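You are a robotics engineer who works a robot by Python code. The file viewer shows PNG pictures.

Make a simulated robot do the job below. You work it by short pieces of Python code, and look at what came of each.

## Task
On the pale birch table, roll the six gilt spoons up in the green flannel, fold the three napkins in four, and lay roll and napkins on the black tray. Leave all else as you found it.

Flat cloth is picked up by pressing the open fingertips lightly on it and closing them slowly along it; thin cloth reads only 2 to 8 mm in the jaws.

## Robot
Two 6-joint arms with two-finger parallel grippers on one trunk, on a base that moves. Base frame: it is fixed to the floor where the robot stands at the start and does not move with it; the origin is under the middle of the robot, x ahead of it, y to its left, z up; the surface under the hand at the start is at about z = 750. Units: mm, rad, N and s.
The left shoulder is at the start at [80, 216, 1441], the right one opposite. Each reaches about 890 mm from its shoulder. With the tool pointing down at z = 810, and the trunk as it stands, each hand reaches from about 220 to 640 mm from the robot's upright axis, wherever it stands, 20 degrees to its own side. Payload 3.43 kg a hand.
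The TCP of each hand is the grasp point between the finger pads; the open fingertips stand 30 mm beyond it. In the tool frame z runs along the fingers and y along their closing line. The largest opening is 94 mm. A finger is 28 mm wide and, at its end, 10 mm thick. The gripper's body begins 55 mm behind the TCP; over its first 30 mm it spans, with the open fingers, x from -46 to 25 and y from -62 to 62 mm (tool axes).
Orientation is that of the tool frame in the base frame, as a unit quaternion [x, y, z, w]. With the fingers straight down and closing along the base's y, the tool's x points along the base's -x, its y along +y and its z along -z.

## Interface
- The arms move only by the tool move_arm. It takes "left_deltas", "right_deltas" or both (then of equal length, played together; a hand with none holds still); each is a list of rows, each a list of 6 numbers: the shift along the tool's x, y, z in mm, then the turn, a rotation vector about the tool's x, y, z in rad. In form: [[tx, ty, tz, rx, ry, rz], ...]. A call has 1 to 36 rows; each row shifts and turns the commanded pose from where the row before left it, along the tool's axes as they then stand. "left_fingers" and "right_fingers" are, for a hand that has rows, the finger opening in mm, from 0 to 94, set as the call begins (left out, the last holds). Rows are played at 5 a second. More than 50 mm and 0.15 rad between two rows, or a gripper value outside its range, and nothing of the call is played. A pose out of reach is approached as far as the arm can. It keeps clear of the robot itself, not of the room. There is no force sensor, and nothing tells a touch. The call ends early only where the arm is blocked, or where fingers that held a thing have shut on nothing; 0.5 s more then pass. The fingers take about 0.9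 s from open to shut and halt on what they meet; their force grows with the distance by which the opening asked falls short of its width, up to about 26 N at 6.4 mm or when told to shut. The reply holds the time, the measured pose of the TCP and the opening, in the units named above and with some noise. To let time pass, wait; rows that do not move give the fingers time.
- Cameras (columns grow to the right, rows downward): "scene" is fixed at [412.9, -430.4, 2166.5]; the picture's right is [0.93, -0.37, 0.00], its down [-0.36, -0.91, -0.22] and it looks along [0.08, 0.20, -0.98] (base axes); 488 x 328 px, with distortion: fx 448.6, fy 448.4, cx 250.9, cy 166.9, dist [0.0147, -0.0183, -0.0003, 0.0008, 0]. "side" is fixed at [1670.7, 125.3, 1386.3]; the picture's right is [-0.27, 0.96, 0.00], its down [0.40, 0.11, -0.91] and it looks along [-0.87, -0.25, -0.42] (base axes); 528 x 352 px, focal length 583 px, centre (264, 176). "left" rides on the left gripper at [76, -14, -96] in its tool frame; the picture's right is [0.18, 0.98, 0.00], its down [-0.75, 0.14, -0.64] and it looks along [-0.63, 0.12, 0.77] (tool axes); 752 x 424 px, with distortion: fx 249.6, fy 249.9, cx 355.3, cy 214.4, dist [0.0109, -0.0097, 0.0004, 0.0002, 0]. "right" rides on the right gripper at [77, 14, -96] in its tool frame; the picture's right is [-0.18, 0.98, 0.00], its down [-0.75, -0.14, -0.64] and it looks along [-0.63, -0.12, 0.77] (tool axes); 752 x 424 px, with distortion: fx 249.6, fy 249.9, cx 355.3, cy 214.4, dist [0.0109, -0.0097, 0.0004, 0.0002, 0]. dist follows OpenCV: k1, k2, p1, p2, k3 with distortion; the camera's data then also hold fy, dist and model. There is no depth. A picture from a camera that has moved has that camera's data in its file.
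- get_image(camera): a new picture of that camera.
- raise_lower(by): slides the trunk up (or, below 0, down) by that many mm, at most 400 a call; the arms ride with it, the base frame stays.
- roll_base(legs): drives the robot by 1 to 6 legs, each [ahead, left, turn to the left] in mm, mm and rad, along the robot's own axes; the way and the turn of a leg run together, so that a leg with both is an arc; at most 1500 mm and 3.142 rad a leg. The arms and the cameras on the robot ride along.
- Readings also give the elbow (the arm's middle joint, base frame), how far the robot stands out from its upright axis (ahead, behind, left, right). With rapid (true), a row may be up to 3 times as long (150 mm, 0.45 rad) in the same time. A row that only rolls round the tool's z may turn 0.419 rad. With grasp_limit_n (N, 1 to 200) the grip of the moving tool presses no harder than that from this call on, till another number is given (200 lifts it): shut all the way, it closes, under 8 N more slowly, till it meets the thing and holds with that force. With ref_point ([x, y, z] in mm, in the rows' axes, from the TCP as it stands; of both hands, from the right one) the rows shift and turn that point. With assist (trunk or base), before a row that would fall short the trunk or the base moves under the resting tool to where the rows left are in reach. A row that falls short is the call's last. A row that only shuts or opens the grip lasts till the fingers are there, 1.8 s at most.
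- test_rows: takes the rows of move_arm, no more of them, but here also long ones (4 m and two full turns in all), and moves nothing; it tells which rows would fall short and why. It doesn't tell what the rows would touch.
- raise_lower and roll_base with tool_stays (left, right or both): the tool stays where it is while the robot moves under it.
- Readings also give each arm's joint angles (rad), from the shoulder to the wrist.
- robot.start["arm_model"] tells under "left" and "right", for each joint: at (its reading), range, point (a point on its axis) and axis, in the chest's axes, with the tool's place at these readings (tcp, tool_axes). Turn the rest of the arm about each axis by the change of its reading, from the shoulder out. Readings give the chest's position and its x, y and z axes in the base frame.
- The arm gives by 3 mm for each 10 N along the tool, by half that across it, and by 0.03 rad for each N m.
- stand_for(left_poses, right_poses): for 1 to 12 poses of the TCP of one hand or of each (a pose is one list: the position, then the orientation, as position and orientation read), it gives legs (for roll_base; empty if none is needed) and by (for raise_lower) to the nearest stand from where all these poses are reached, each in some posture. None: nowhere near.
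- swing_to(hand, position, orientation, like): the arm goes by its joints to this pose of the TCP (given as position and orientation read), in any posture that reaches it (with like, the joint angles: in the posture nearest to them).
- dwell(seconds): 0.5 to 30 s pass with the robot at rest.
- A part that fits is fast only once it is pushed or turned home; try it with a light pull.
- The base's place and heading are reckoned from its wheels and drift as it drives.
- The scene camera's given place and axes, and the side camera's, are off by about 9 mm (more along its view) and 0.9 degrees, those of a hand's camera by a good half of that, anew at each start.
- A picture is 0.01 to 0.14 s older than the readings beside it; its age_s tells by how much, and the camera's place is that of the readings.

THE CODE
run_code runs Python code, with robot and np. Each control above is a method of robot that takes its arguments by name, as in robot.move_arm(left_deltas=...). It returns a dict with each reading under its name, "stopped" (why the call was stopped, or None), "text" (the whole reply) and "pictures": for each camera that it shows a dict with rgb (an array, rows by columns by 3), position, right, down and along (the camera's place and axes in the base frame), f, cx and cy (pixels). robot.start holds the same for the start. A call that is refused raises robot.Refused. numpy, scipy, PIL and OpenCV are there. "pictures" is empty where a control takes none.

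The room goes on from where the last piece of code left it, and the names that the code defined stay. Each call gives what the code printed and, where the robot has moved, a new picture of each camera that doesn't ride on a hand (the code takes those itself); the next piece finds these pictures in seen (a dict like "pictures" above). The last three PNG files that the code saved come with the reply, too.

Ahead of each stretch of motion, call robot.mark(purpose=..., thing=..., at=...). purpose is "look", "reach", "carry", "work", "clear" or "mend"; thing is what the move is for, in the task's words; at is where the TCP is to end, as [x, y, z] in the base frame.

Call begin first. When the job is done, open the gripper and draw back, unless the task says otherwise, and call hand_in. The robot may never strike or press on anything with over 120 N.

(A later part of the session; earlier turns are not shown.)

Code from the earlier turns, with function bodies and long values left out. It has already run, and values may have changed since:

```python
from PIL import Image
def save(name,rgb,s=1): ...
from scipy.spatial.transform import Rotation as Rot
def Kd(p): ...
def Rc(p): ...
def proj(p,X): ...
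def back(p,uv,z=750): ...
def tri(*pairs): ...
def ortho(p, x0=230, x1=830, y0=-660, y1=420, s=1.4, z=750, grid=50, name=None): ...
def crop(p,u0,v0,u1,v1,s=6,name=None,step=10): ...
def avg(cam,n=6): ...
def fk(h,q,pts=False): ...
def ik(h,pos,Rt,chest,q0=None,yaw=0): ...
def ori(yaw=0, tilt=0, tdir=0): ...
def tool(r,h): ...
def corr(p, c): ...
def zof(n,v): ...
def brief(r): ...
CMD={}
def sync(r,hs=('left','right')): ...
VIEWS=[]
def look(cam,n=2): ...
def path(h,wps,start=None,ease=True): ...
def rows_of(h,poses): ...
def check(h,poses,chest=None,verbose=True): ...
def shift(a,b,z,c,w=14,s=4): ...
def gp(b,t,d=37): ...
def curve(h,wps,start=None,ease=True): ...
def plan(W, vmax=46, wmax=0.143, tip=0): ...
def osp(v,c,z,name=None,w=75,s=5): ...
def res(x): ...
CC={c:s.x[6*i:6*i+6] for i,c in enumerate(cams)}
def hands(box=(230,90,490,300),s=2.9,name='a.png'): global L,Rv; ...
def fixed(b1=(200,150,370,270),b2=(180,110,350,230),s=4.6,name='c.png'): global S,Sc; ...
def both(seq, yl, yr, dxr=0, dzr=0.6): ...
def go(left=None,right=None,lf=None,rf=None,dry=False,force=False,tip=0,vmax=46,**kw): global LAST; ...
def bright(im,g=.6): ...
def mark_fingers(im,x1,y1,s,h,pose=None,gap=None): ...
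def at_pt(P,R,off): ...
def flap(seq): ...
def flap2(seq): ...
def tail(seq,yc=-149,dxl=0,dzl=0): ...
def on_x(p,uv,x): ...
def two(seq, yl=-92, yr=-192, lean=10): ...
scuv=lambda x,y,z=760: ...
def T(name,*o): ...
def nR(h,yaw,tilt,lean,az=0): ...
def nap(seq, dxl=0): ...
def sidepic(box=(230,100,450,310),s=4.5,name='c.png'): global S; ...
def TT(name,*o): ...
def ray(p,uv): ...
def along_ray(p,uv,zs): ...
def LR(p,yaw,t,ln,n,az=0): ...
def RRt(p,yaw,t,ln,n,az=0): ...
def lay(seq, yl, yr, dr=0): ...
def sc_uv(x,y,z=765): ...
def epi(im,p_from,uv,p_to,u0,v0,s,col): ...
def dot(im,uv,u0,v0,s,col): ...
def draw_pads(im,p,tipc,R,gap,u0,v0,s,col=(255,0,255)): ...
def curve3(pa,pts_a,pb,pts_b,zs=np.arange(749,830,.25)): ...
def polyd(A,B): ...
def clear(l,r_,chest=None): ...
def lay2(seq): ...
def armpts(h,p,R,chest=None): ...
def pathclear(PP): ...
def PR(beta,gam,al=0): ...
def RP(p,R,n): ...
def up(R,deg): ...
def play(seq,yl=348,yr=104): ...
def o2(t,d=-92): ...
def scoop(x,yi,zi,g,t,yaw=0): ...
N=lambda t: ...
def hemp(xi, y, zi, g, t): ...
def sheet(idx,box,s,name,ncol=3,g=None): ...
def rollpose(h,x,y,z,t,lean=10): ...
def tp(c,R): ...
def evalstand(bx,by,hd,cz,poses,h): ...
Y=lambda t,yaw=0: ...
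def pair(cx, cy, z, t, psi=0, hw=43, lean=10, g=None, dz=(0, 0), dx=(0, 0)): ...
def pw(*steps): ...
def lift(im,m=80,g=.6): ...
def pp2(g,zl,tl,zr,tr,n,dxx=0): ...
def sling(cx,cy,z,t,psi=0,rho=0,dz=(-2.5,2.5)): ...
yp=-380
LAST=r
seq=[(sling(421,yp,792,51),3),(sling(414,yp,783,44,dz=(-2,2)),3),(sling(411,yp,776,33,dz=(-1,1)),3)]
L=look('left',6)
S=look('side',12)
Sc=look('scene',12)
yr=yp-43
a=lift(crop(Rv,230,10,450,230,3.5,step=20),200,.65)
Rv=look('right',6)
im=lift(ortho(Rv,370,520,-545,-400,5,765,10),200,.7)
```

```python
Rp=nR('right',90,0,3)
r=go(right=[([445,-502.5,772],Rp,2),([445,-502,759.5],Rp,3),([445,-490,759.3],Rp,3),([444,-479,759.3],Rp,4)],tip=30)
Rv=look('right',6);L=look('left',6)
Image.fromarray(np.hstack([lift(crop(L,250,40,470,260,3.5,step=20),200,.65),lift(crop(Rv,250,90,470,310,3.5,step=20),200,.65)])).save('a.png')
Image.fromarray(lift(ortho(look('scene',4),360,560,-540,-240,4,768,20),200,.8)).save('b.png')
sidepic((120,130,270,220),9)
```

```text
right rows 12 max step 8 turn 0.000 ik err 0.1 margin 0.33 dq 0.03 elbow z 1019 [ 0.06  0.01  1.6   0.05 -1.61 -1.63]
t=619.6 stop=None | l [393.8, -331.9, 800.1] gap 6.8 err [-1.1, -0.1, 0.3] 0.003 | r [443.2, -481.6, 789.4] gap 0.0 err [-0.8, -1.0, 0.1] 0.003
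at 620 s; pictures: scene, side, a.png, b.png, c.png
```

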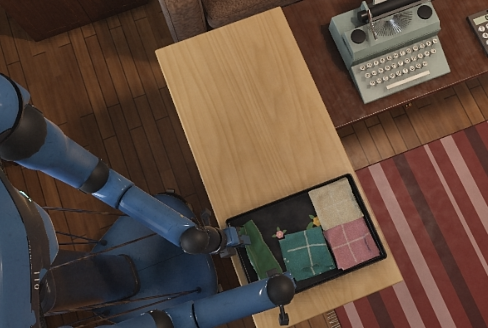

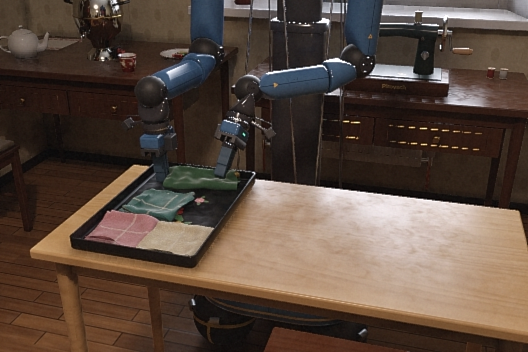

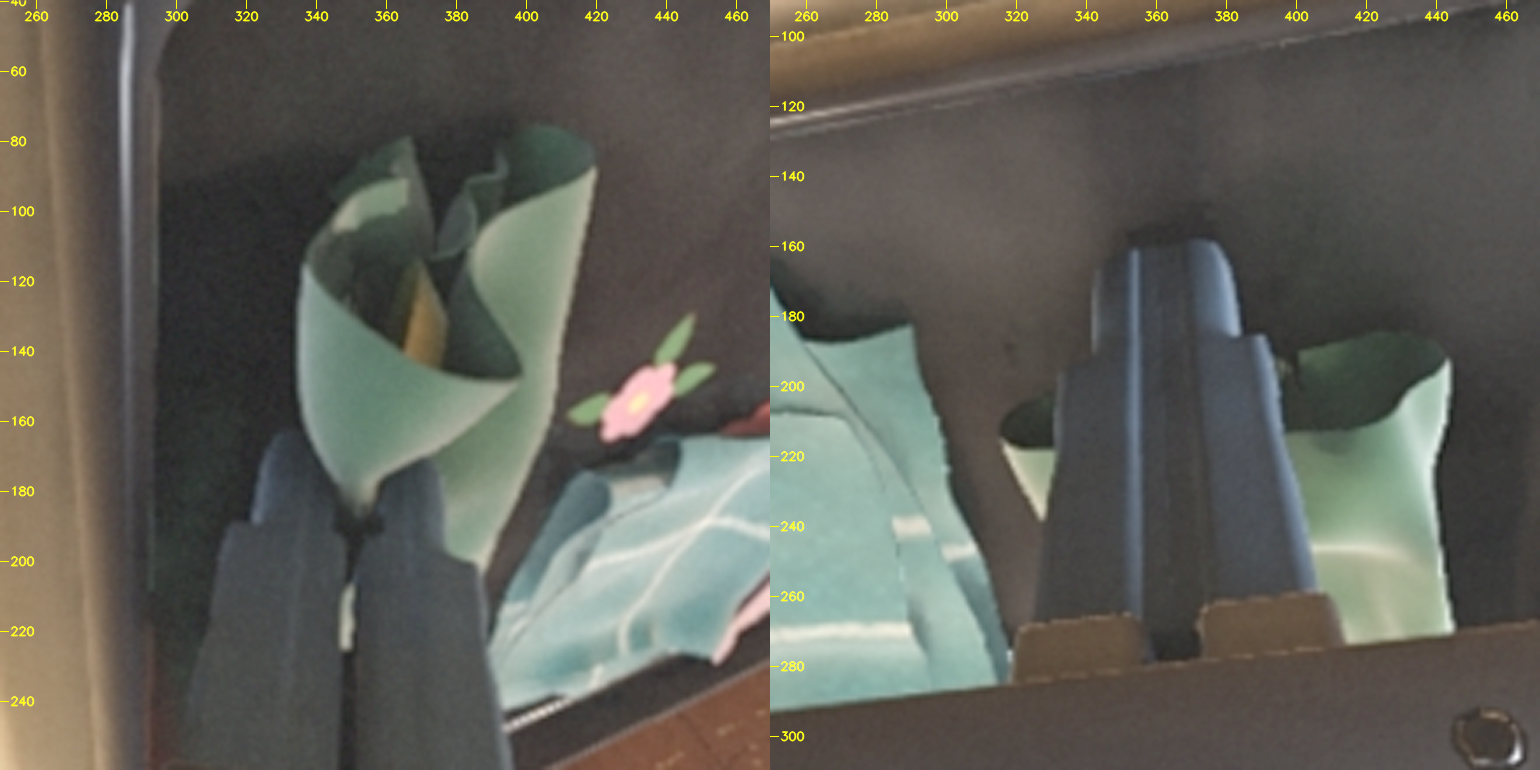

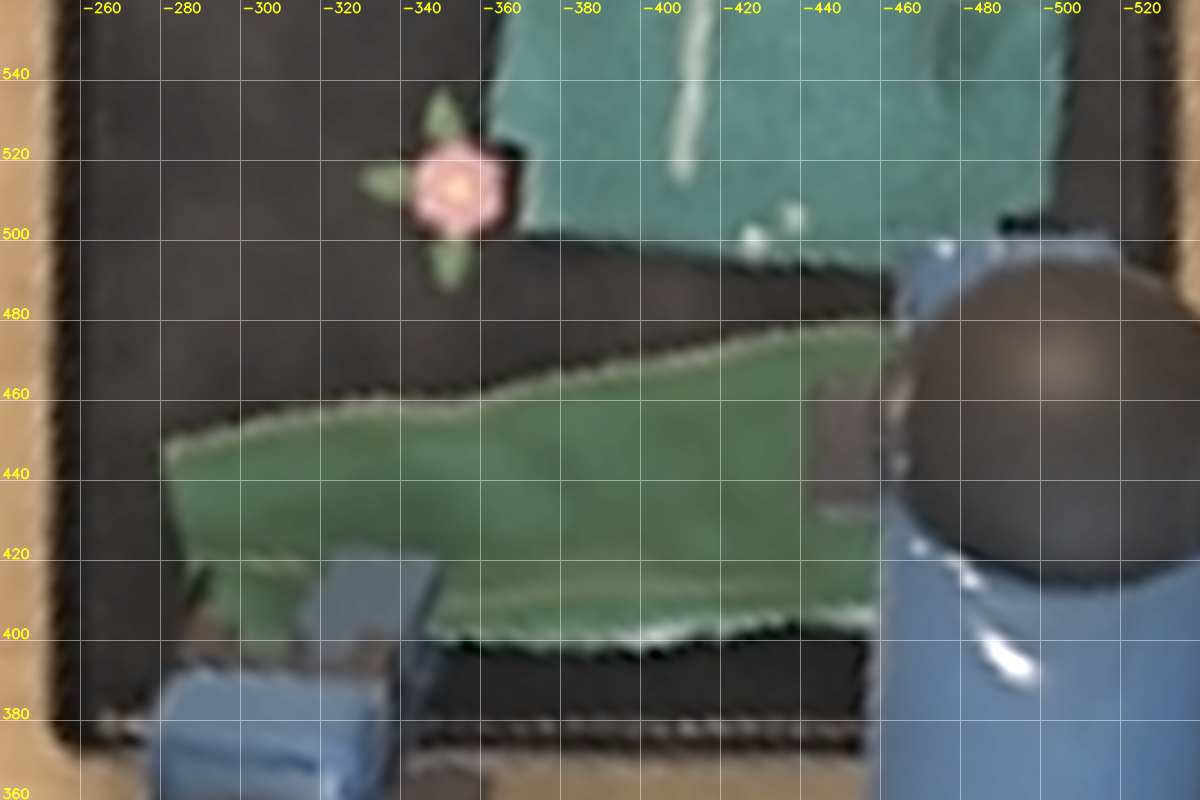

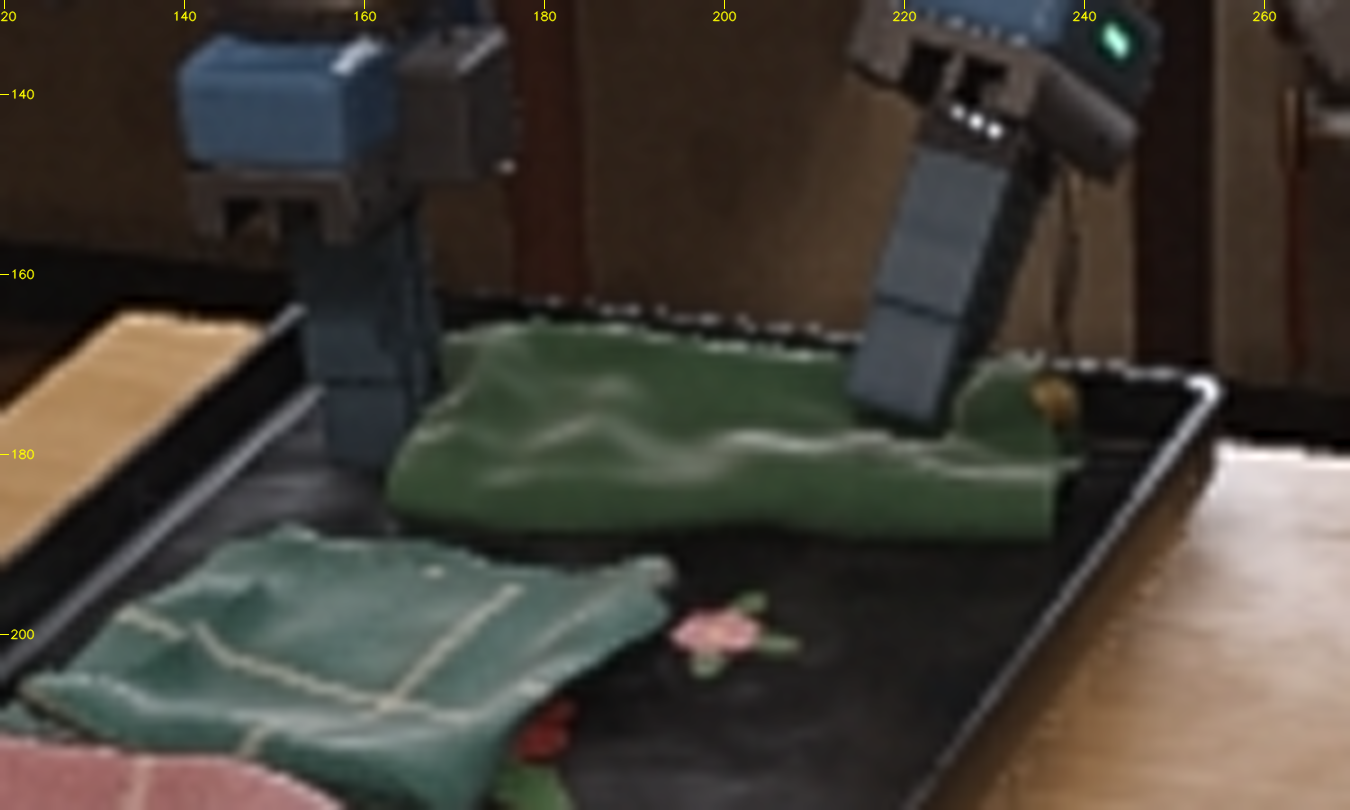

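```python
robot.mark(purpose='clear',thing='flannel roll',at=[400,-325,845])
yl=yp+43
Wl=[([411,yl,771],nR('left',90,30,10),3),([411,yl,771.5],nR('left',90,29,10),1)]
Wr=[([444,-490,761],Rp,2),([440,-492,795],nR('right',90,4,5),2)]
r=go(left=Wl,right=Wr,tip=30)
Wl=[([410,yl,772.5],nR('left',90,28,10),4),([402,yl+2,790],nR('left',90,25,10),3),([408,yl+8,820],nR('left',90,18,10),3)]
Wr=[([428,-470,822],nR('right',90,10,12),5),([428,-470,822],nR('right',90,10,12),5)]
r=go(left=Wl,right=Wr,tip=30,lf=20,rf=40,grasp_limit_n=12)
Rv=look('right',8);L=look('left',8)
Image.fromarray(np.hstack([lift(crop(L,250,40,470,260,3.5,step=20),200,.65),lift(crop(Rv,250,70,470,290,3.5,step=20),200,.65)])).save('a.png')
Sc=look('scene',4)
Image.fromarray(lift(ortho(Sc,360,560,-540,-240,4,768,20),200,.8)).save('b.png')
sidepic((120,130,270,220),9)
```

```text
t=620.9 stop=None | l [395.2, -331.9, 797.5] gap 6.8 err [-1.5, -0.1, 0.2] 0.003 | r [436.8, -494.9, 825.6] gap 0.0 err [-1.1, -0.3, 0.8] 0.006
left rows 10 max step 14 turn 0.053 ik err 0.2 margin 0.60 dq 0.08 elbow z 1017 [-0.79 -0.    1.76 -0.09 -1.41 -0.81]
right rows 10 max step 10 turn 0.048 ik err 0.0 margin 0.34 dq 0.05 elbow z 1017 [ 0.17 -0.14  1.92  0.24 -1.65 -1.72]
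t=623.2 stop=None | l [398.3, -323.6, 848.3] gap 19.8 err [-0.6, 0.2, 0.2] 0.005 | r [422.3, -477.0, 851.3] gap 40.0 err [-0.6, -0.8, 0.4] 0.003
at 623 s; pictures: scene, side, a.png, b.png, c.png
```

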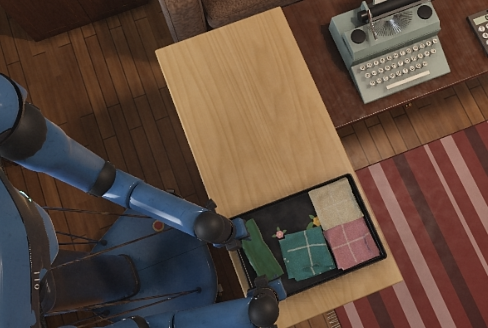

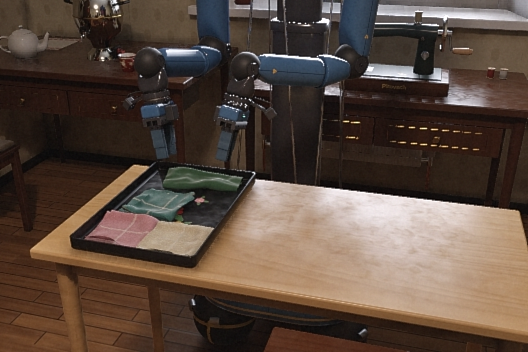

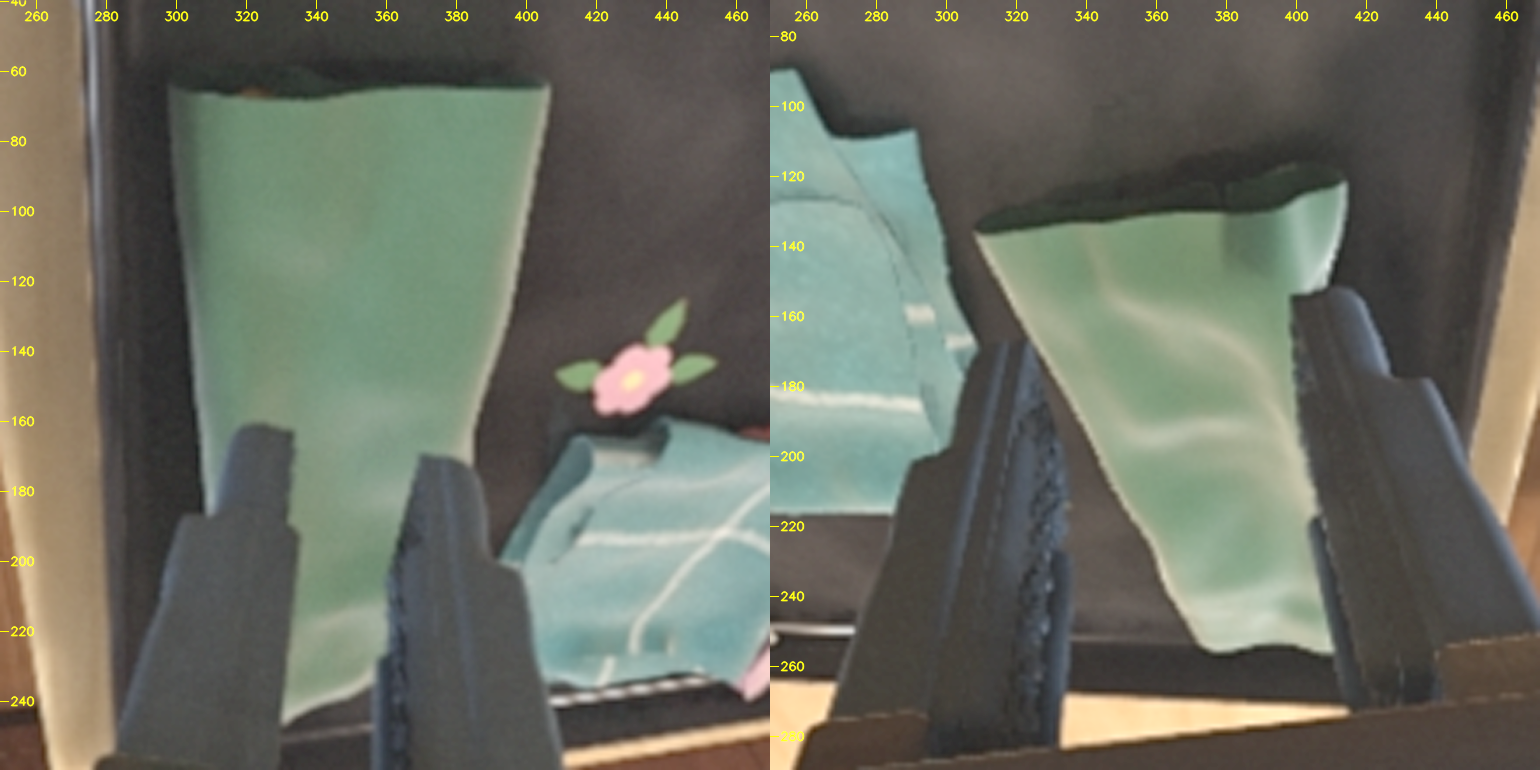

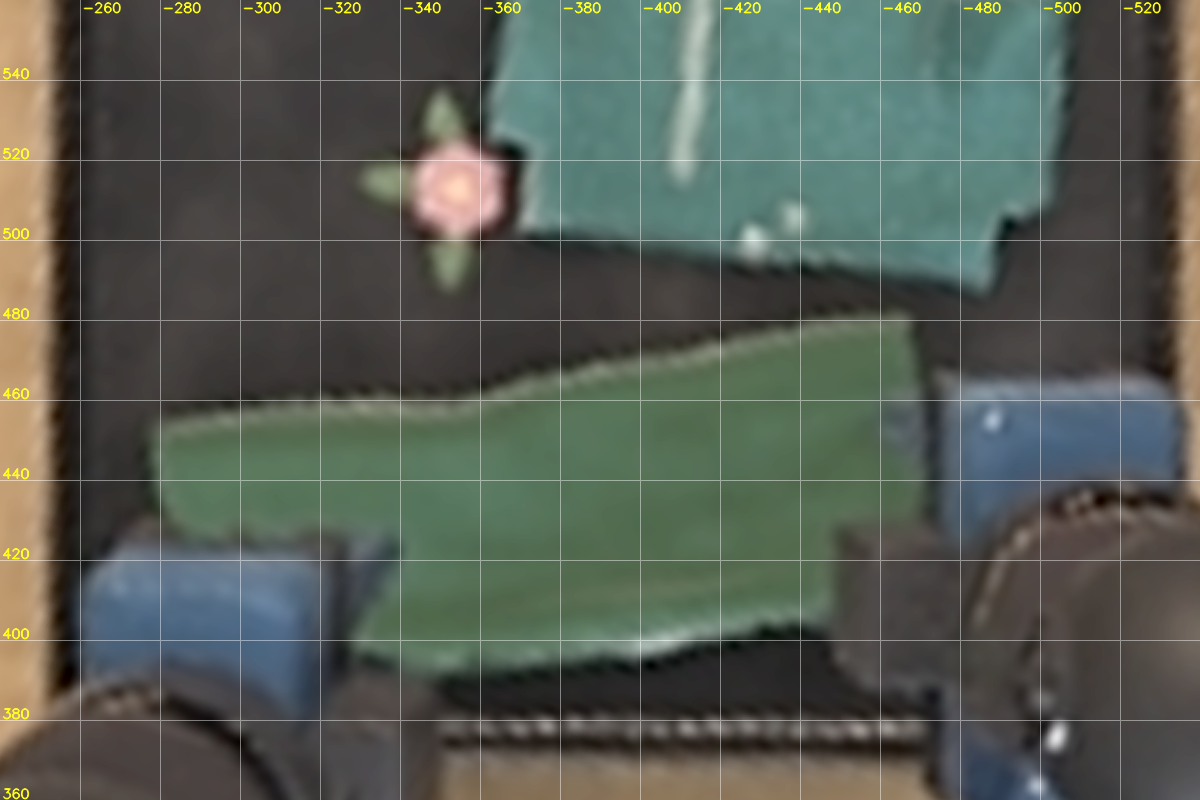

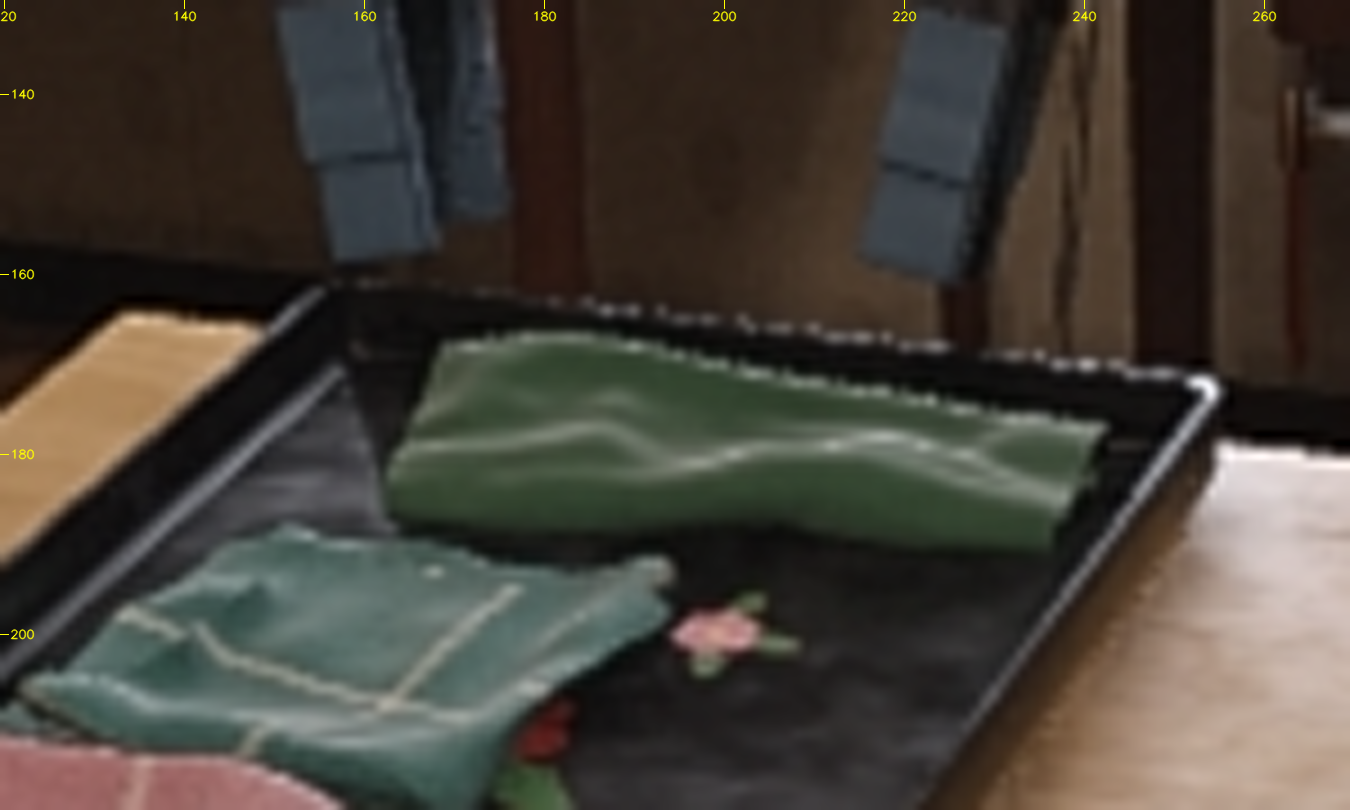

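```python
Rv=look('right',60);L=look('left',60)
Image.fromarray(lift(crop(Rv,298,100,425,150,12,step=10),70,.7)).save('a.png')
Image.fromarray(lift(crop(L,290,45,417,85,12,step=10),70,.7)).save('b.png')
p0=corr(VIEWS[0],CC[VIEWS[0]['cam']]);print([(i,VIEWS[i]['cam']) for i in range(4)])
k=[i for i in range(4) if VIEWS[i]['cam']=='scene'][0]
ortho(corr(VIEWS[k],CC['scene']),340,830,-620,390,1.5,751,50,'c.png')
```

```text
[(0, 'scene'), (1, 'side'), (2, 'left'), (3, 'right')]
at 623 s; pictures: a.png, b.png, c.png
```

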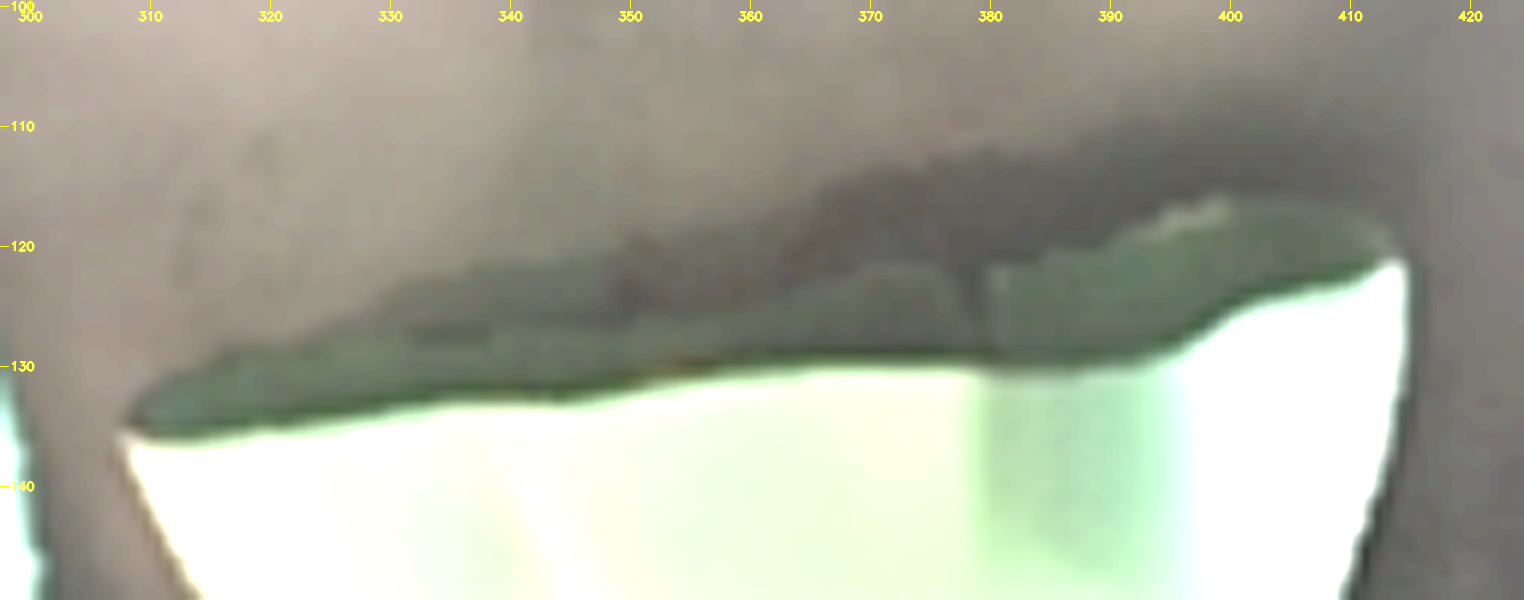

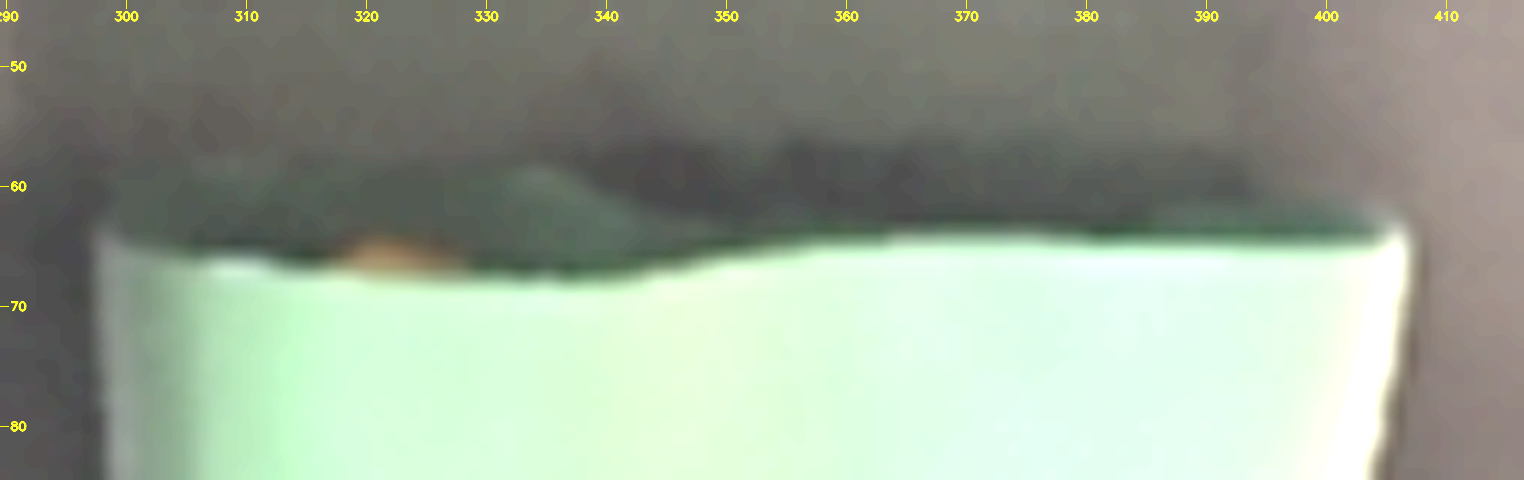

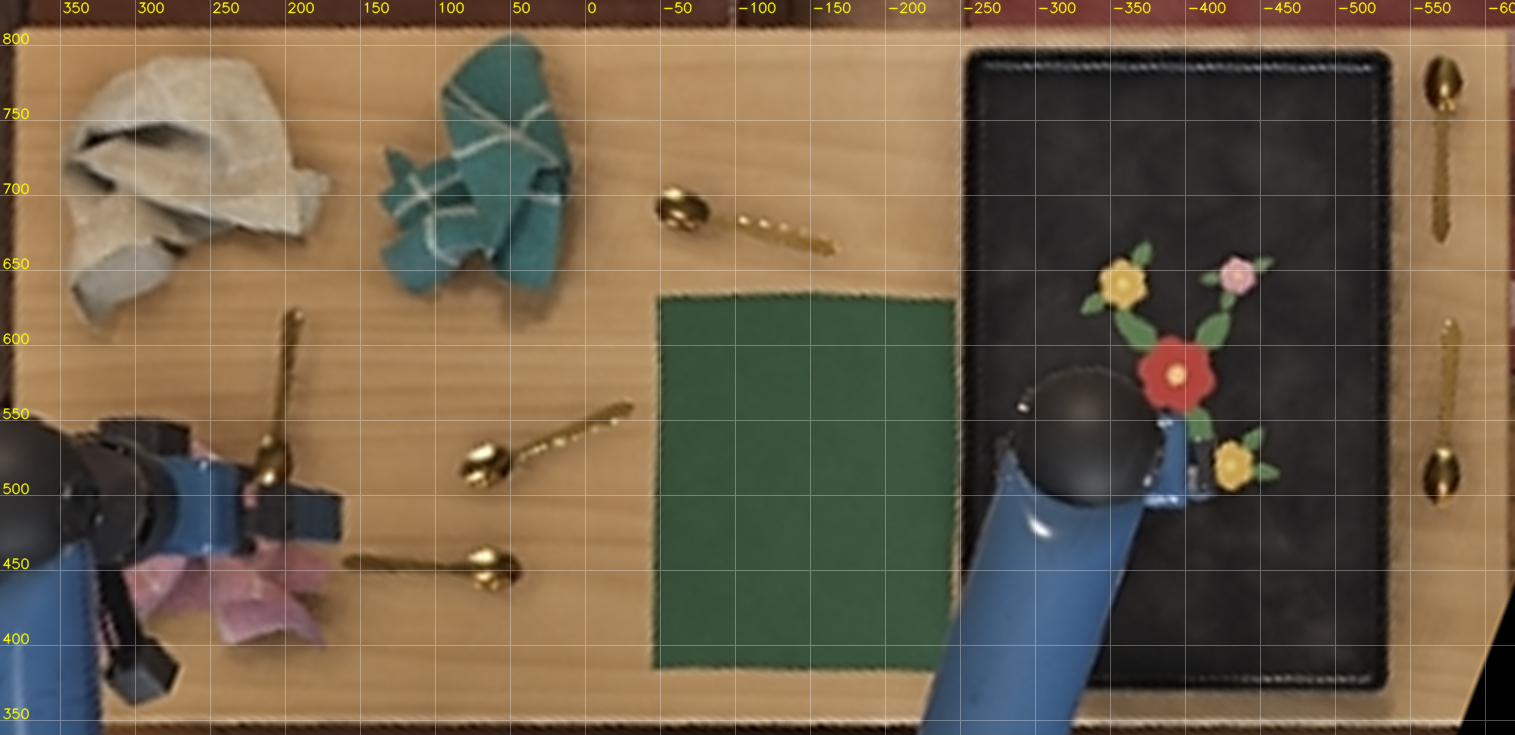

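```python
robot.mark(purpose='mend',thing='flannel roll (wind it tighter)',at=[410,-335,820])
cy=-379
o=pair(426.5,cy,796,0,7,g=33)
r=go(**pw((o,5)),lf=33,rf=35,grasp_limit_n=200)
L=look('left',8);Rv=look('right',8);S=look('side',6)
A=ortho(L,355,505,-490,-260,s=3.4,z=768,grid=10);B=ortho(Rv,355,505,-490,-260,s=3.4,z=768,grid=10)
for h in ('left','right'):
    mark_fingers(A,505,-260,3.4,h);mark_fingers(B,505,-260,3.4,h)
Image.fromarray(lift(np.hstack([A,B]),200,.6)).save('b.png')
Image.fromarray(np.hstack([lift(crop(L,250,40,470,260,3.5,step=20),200,.6),lift(crop(Rv,250,40,470,260,3.5,step=20),200,.6)])).save('a.png')
print(L['position'].round(),Rv['position'].round())
```

```text
t=624.6 stop=None | l [403.2, -333.5, 825.8] gap 32.8 err [-1.0, -0.3, 0.3] 0.002 | r [415.7, -428.5, 826.5] gap 35.0 err [-0.3, 0.4, 1.0] 0.002
[ 379. -235.  912.] [ 418. -521.  908.]
at 625 s; pictures: scene, side, b.png, a.png
```

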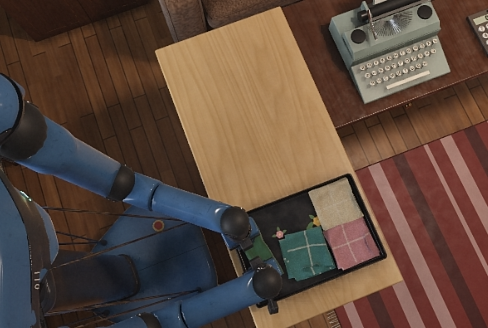

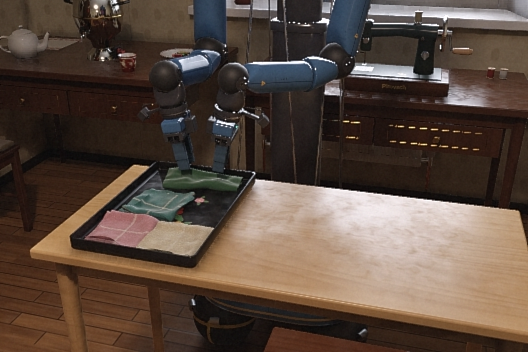

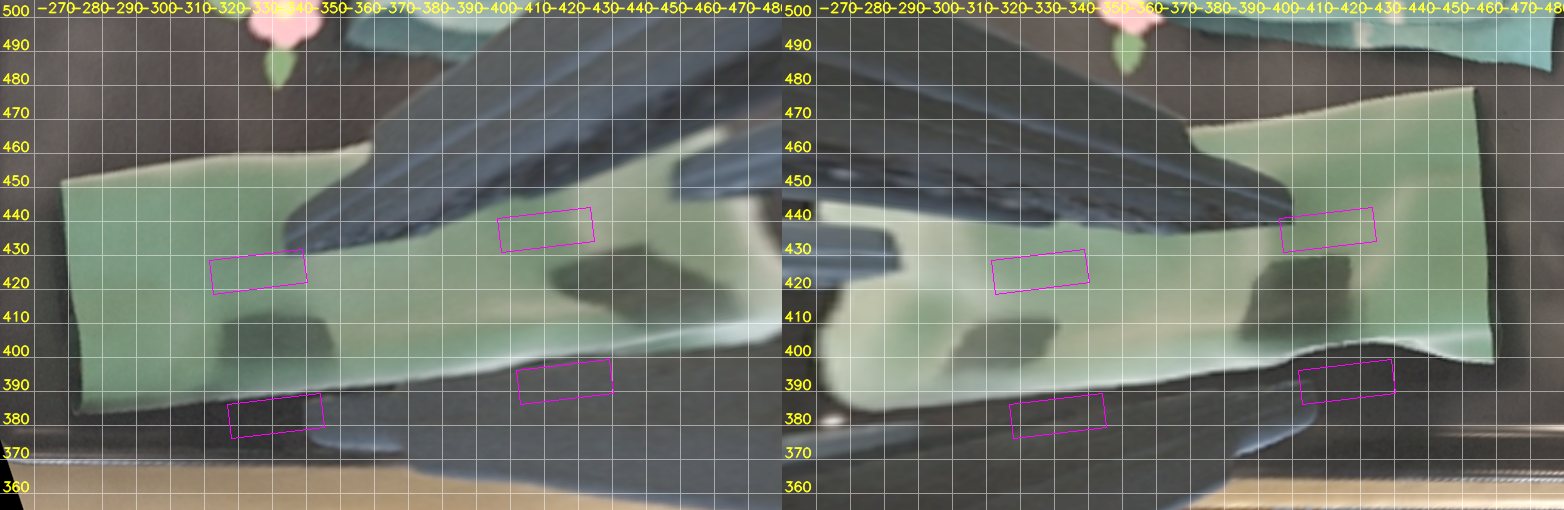

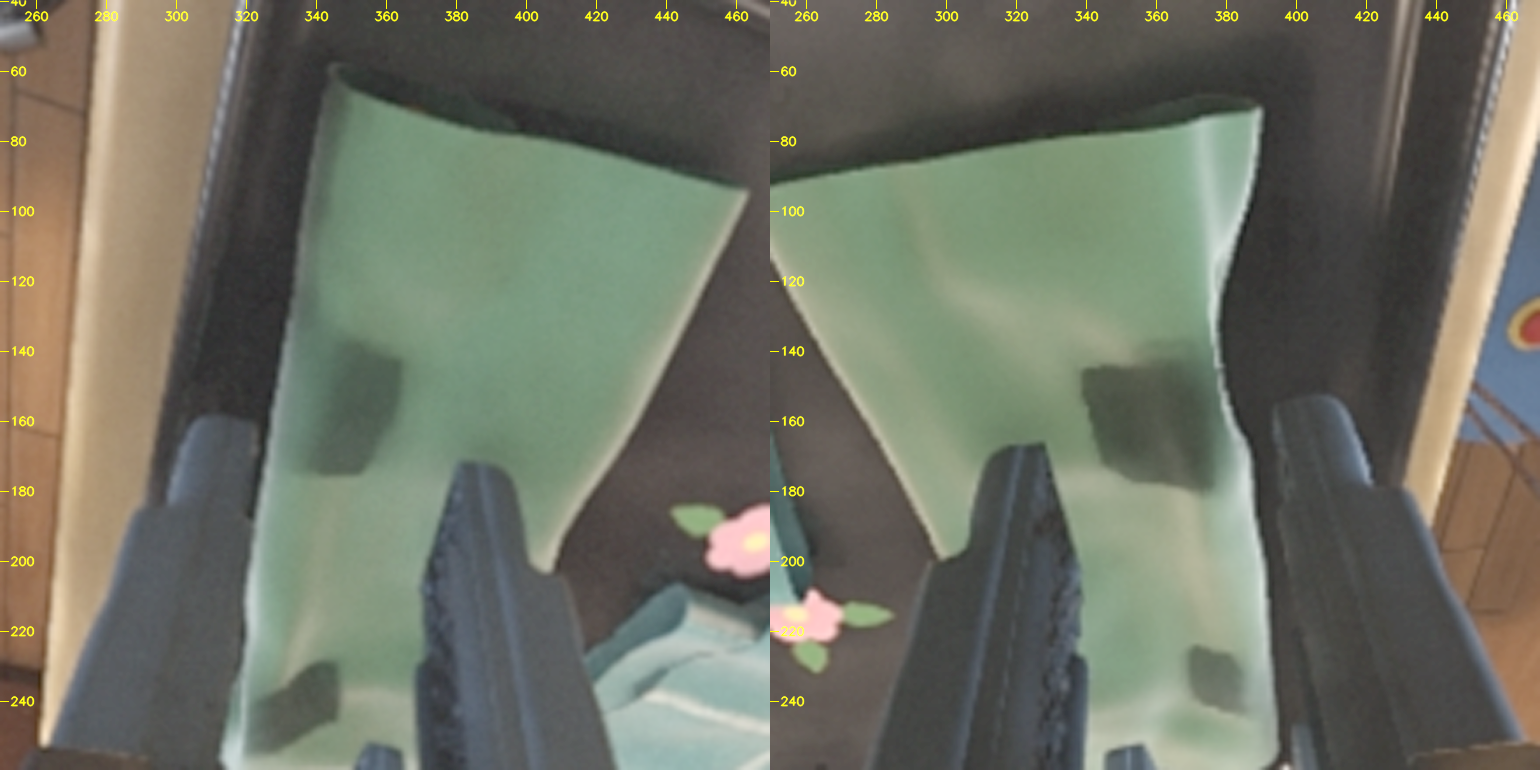

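```python
def one(h,xi,y,z,t,g,psi=5,lean=10):
    s=1 if h=='left' else -1
    Z=Rot.from_euler('z',psi,degrees=True).as_matrix();T=Rot.from_euler('y',-t,degrees=True).as_matrix()
    c=np.array([xi,y,z+10*np.sin(np.radians(max(0,-t)))])-(Z@T)[:,0]*g/2
    return c,Z@T@ori(-90*s,lean,-90*s)
YL,YR=-336,-421
zl,zr=778,782
r=go(left=[(*one('left',423.5,YL,774,-3,33),3)],right=[(*one('right',430,YR,779,10,35),3)],tip=30)
def ez(): return [round(LAST[h+'_position'][2]-CMD[h][0][2],1) for h in ('left','right')]
zl,zr=774,779
for k in range(4):
    e=ez();print(zl,zr,e)
    dl=0 if e[0]>1.0 else 3.5;dr=0 if e[1]>1.7 else 3.5
    if dl==0 and dr==0: break
    zl-=dl;zr-=dr
    r=go(left=[(*one('left',423.5,YL,zl,-3,33),1)],right=[(*one('right',430,YR,zr,10,35),1)],tip=30)
print(zl,zr,ez())
L=look('left',4);Rv=look('right',4)
Image.fromarray(np.hstack([lift(crop(L,250,40,470,260,3.5,step=20),200,.6),lift(crop(Rv,250,40,470,260,3.5,step=20),200,.6)])).save('a.png')
sidepic((120,130,270,220),9)
```

```text
t=625.7 stop=None | l [407.1, -332.1, 804.9] gap 32.8 err [-1.1, 0.0, 0.0] 0.006 | r [406.9, -428.7, 805.6] gap 35.0 err [-1.3, -0.6, 0.5] 0.003
774 779 [np.float64(0.0), np.float64(0.5)]
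t=626.4 stop=None | l [407.0, -332.2, 802.2] gap 32.5 err [-1.2, -0.1, 0.8] 0.005 | r [407.4, -428.2, 802.1] gap 35.0 err [-0.8, -0.1, 0.5] 0.004
770.5 775.5 [np.float64(0.8), np.float64(0.5)]
t=626.9 stop=None | l [406.6, -332.0, 799.9] gap 32.5 err [-1.6, 0.1, 2.0] 0.005 | r [407.7, -428.2, 801.1] gap 35.2 err [-0.5, -0.1, 3.0] 0.007
767.0 772.0 [np.float64(2.0), np.float64(3.0)]
767.0 772.0 [np.float64(2.0), np.float64(3.0)]
at 627 s; pictures: scene, side, a.png, c.png
```

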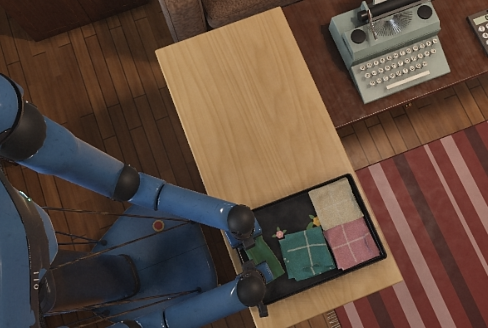

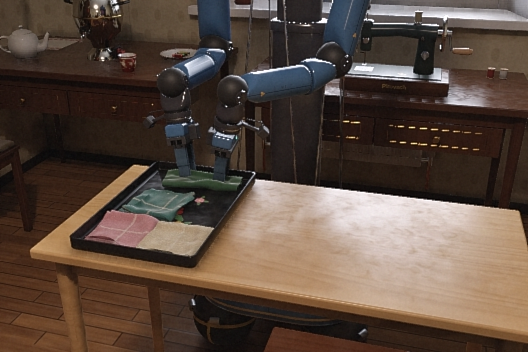

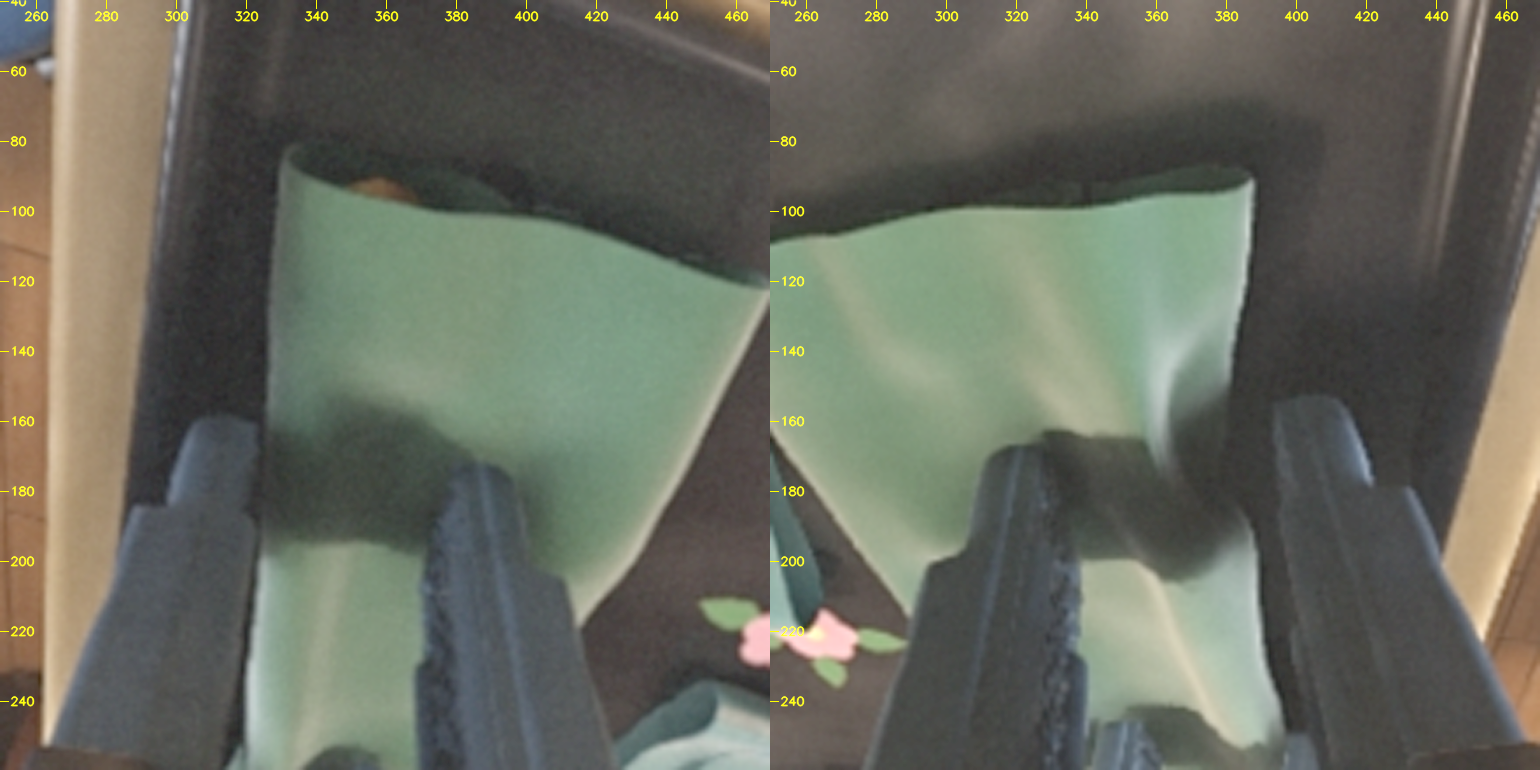

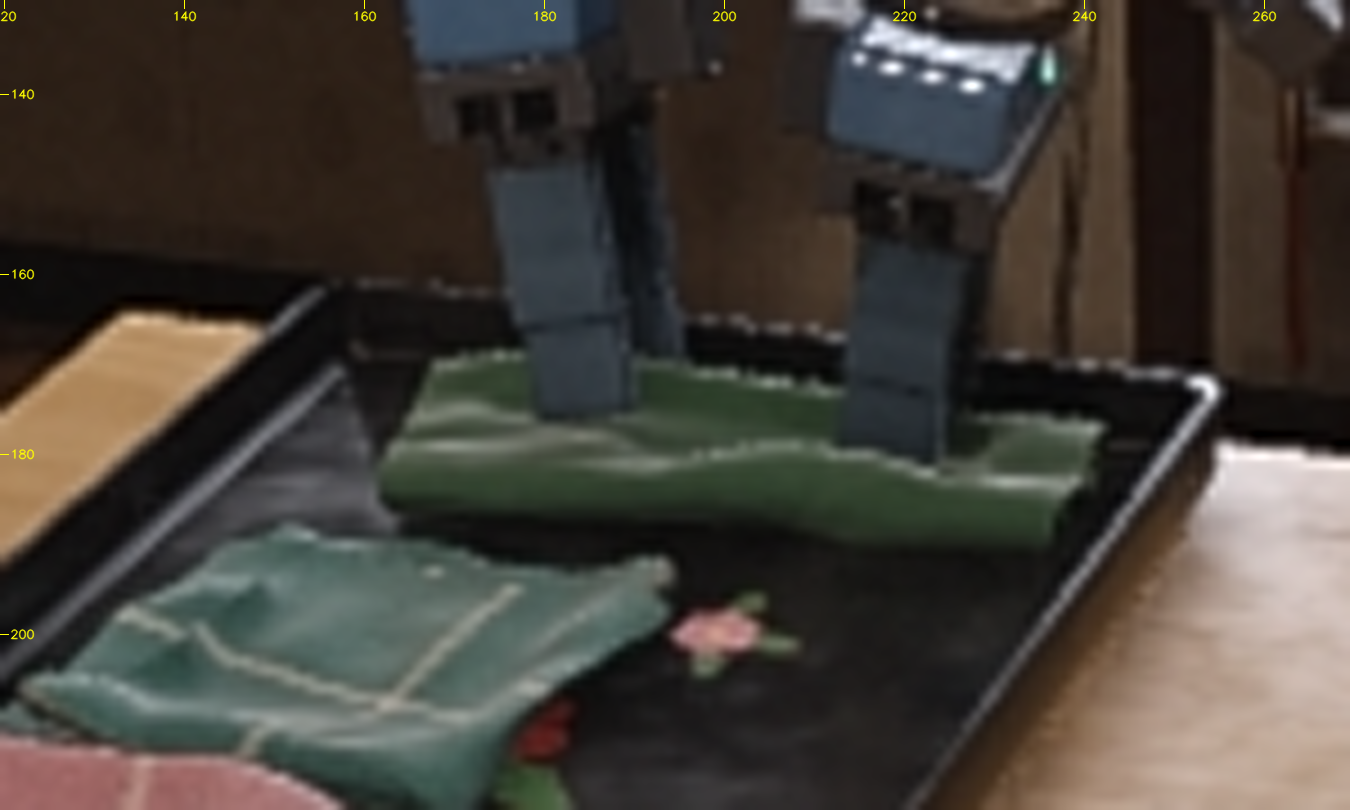

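```python
zl,zr=768,773.6
r=go(left=[(*one('left',423.5,YL,zl,-3,33),1),(*one('left',432.5,YL,zl,-1,33,3),4)],right=[(*one('right',430,YR,zr,10,35),1),(*one('right',433,YR,zr,10,35,3),4)],tip=30)
L=look('left',4);Rv=look('right',4);a=np.hstack([lift(crop(L,250,60,470,230,3.5,step=20),200,.6),lift(crop(Rv,250,60,470,230,3.5,step=20),200,.6)])
r=go(left=[(*one('left',432.5,YL,zl,11,37,3),4)],right=[(*one('right',433,YR,zr,18,36,3),4)],tip=30,lf=37)
L=look('left',4);Rv=look('right',4)
Image.fromarray(np.vstack([a,np.hstack([lift(crop(L,250,60,470,230,3.5,step=20),200,.6),lift(crop(Rv,250,60,470,230,3.5,step=20),200,.6)])])).save('a.png')
sidepic((120,130,270,220),9)
```

```text
t=628.1 stop=None | l [414.9, -331.4, 799.3] gap 32.5 err [-1.4, 0.2, 1.3] 0.006 | r [410.0, -427.8, 801.1] gap 35.0 err [-0.9, -0.4, 1.4] 0.006
t=629.2 stop=None | l [407.3, -331.7, 794.6] gap 36.5 err [-1.2, 0.3, 1.1] 0.002 | r [405.6, -427.9, 796.8] gap 35.0 err [-1.5, -0.3, 0.7] 0.004
at 629 s; pictures: scene, side, a.png, c.png
```

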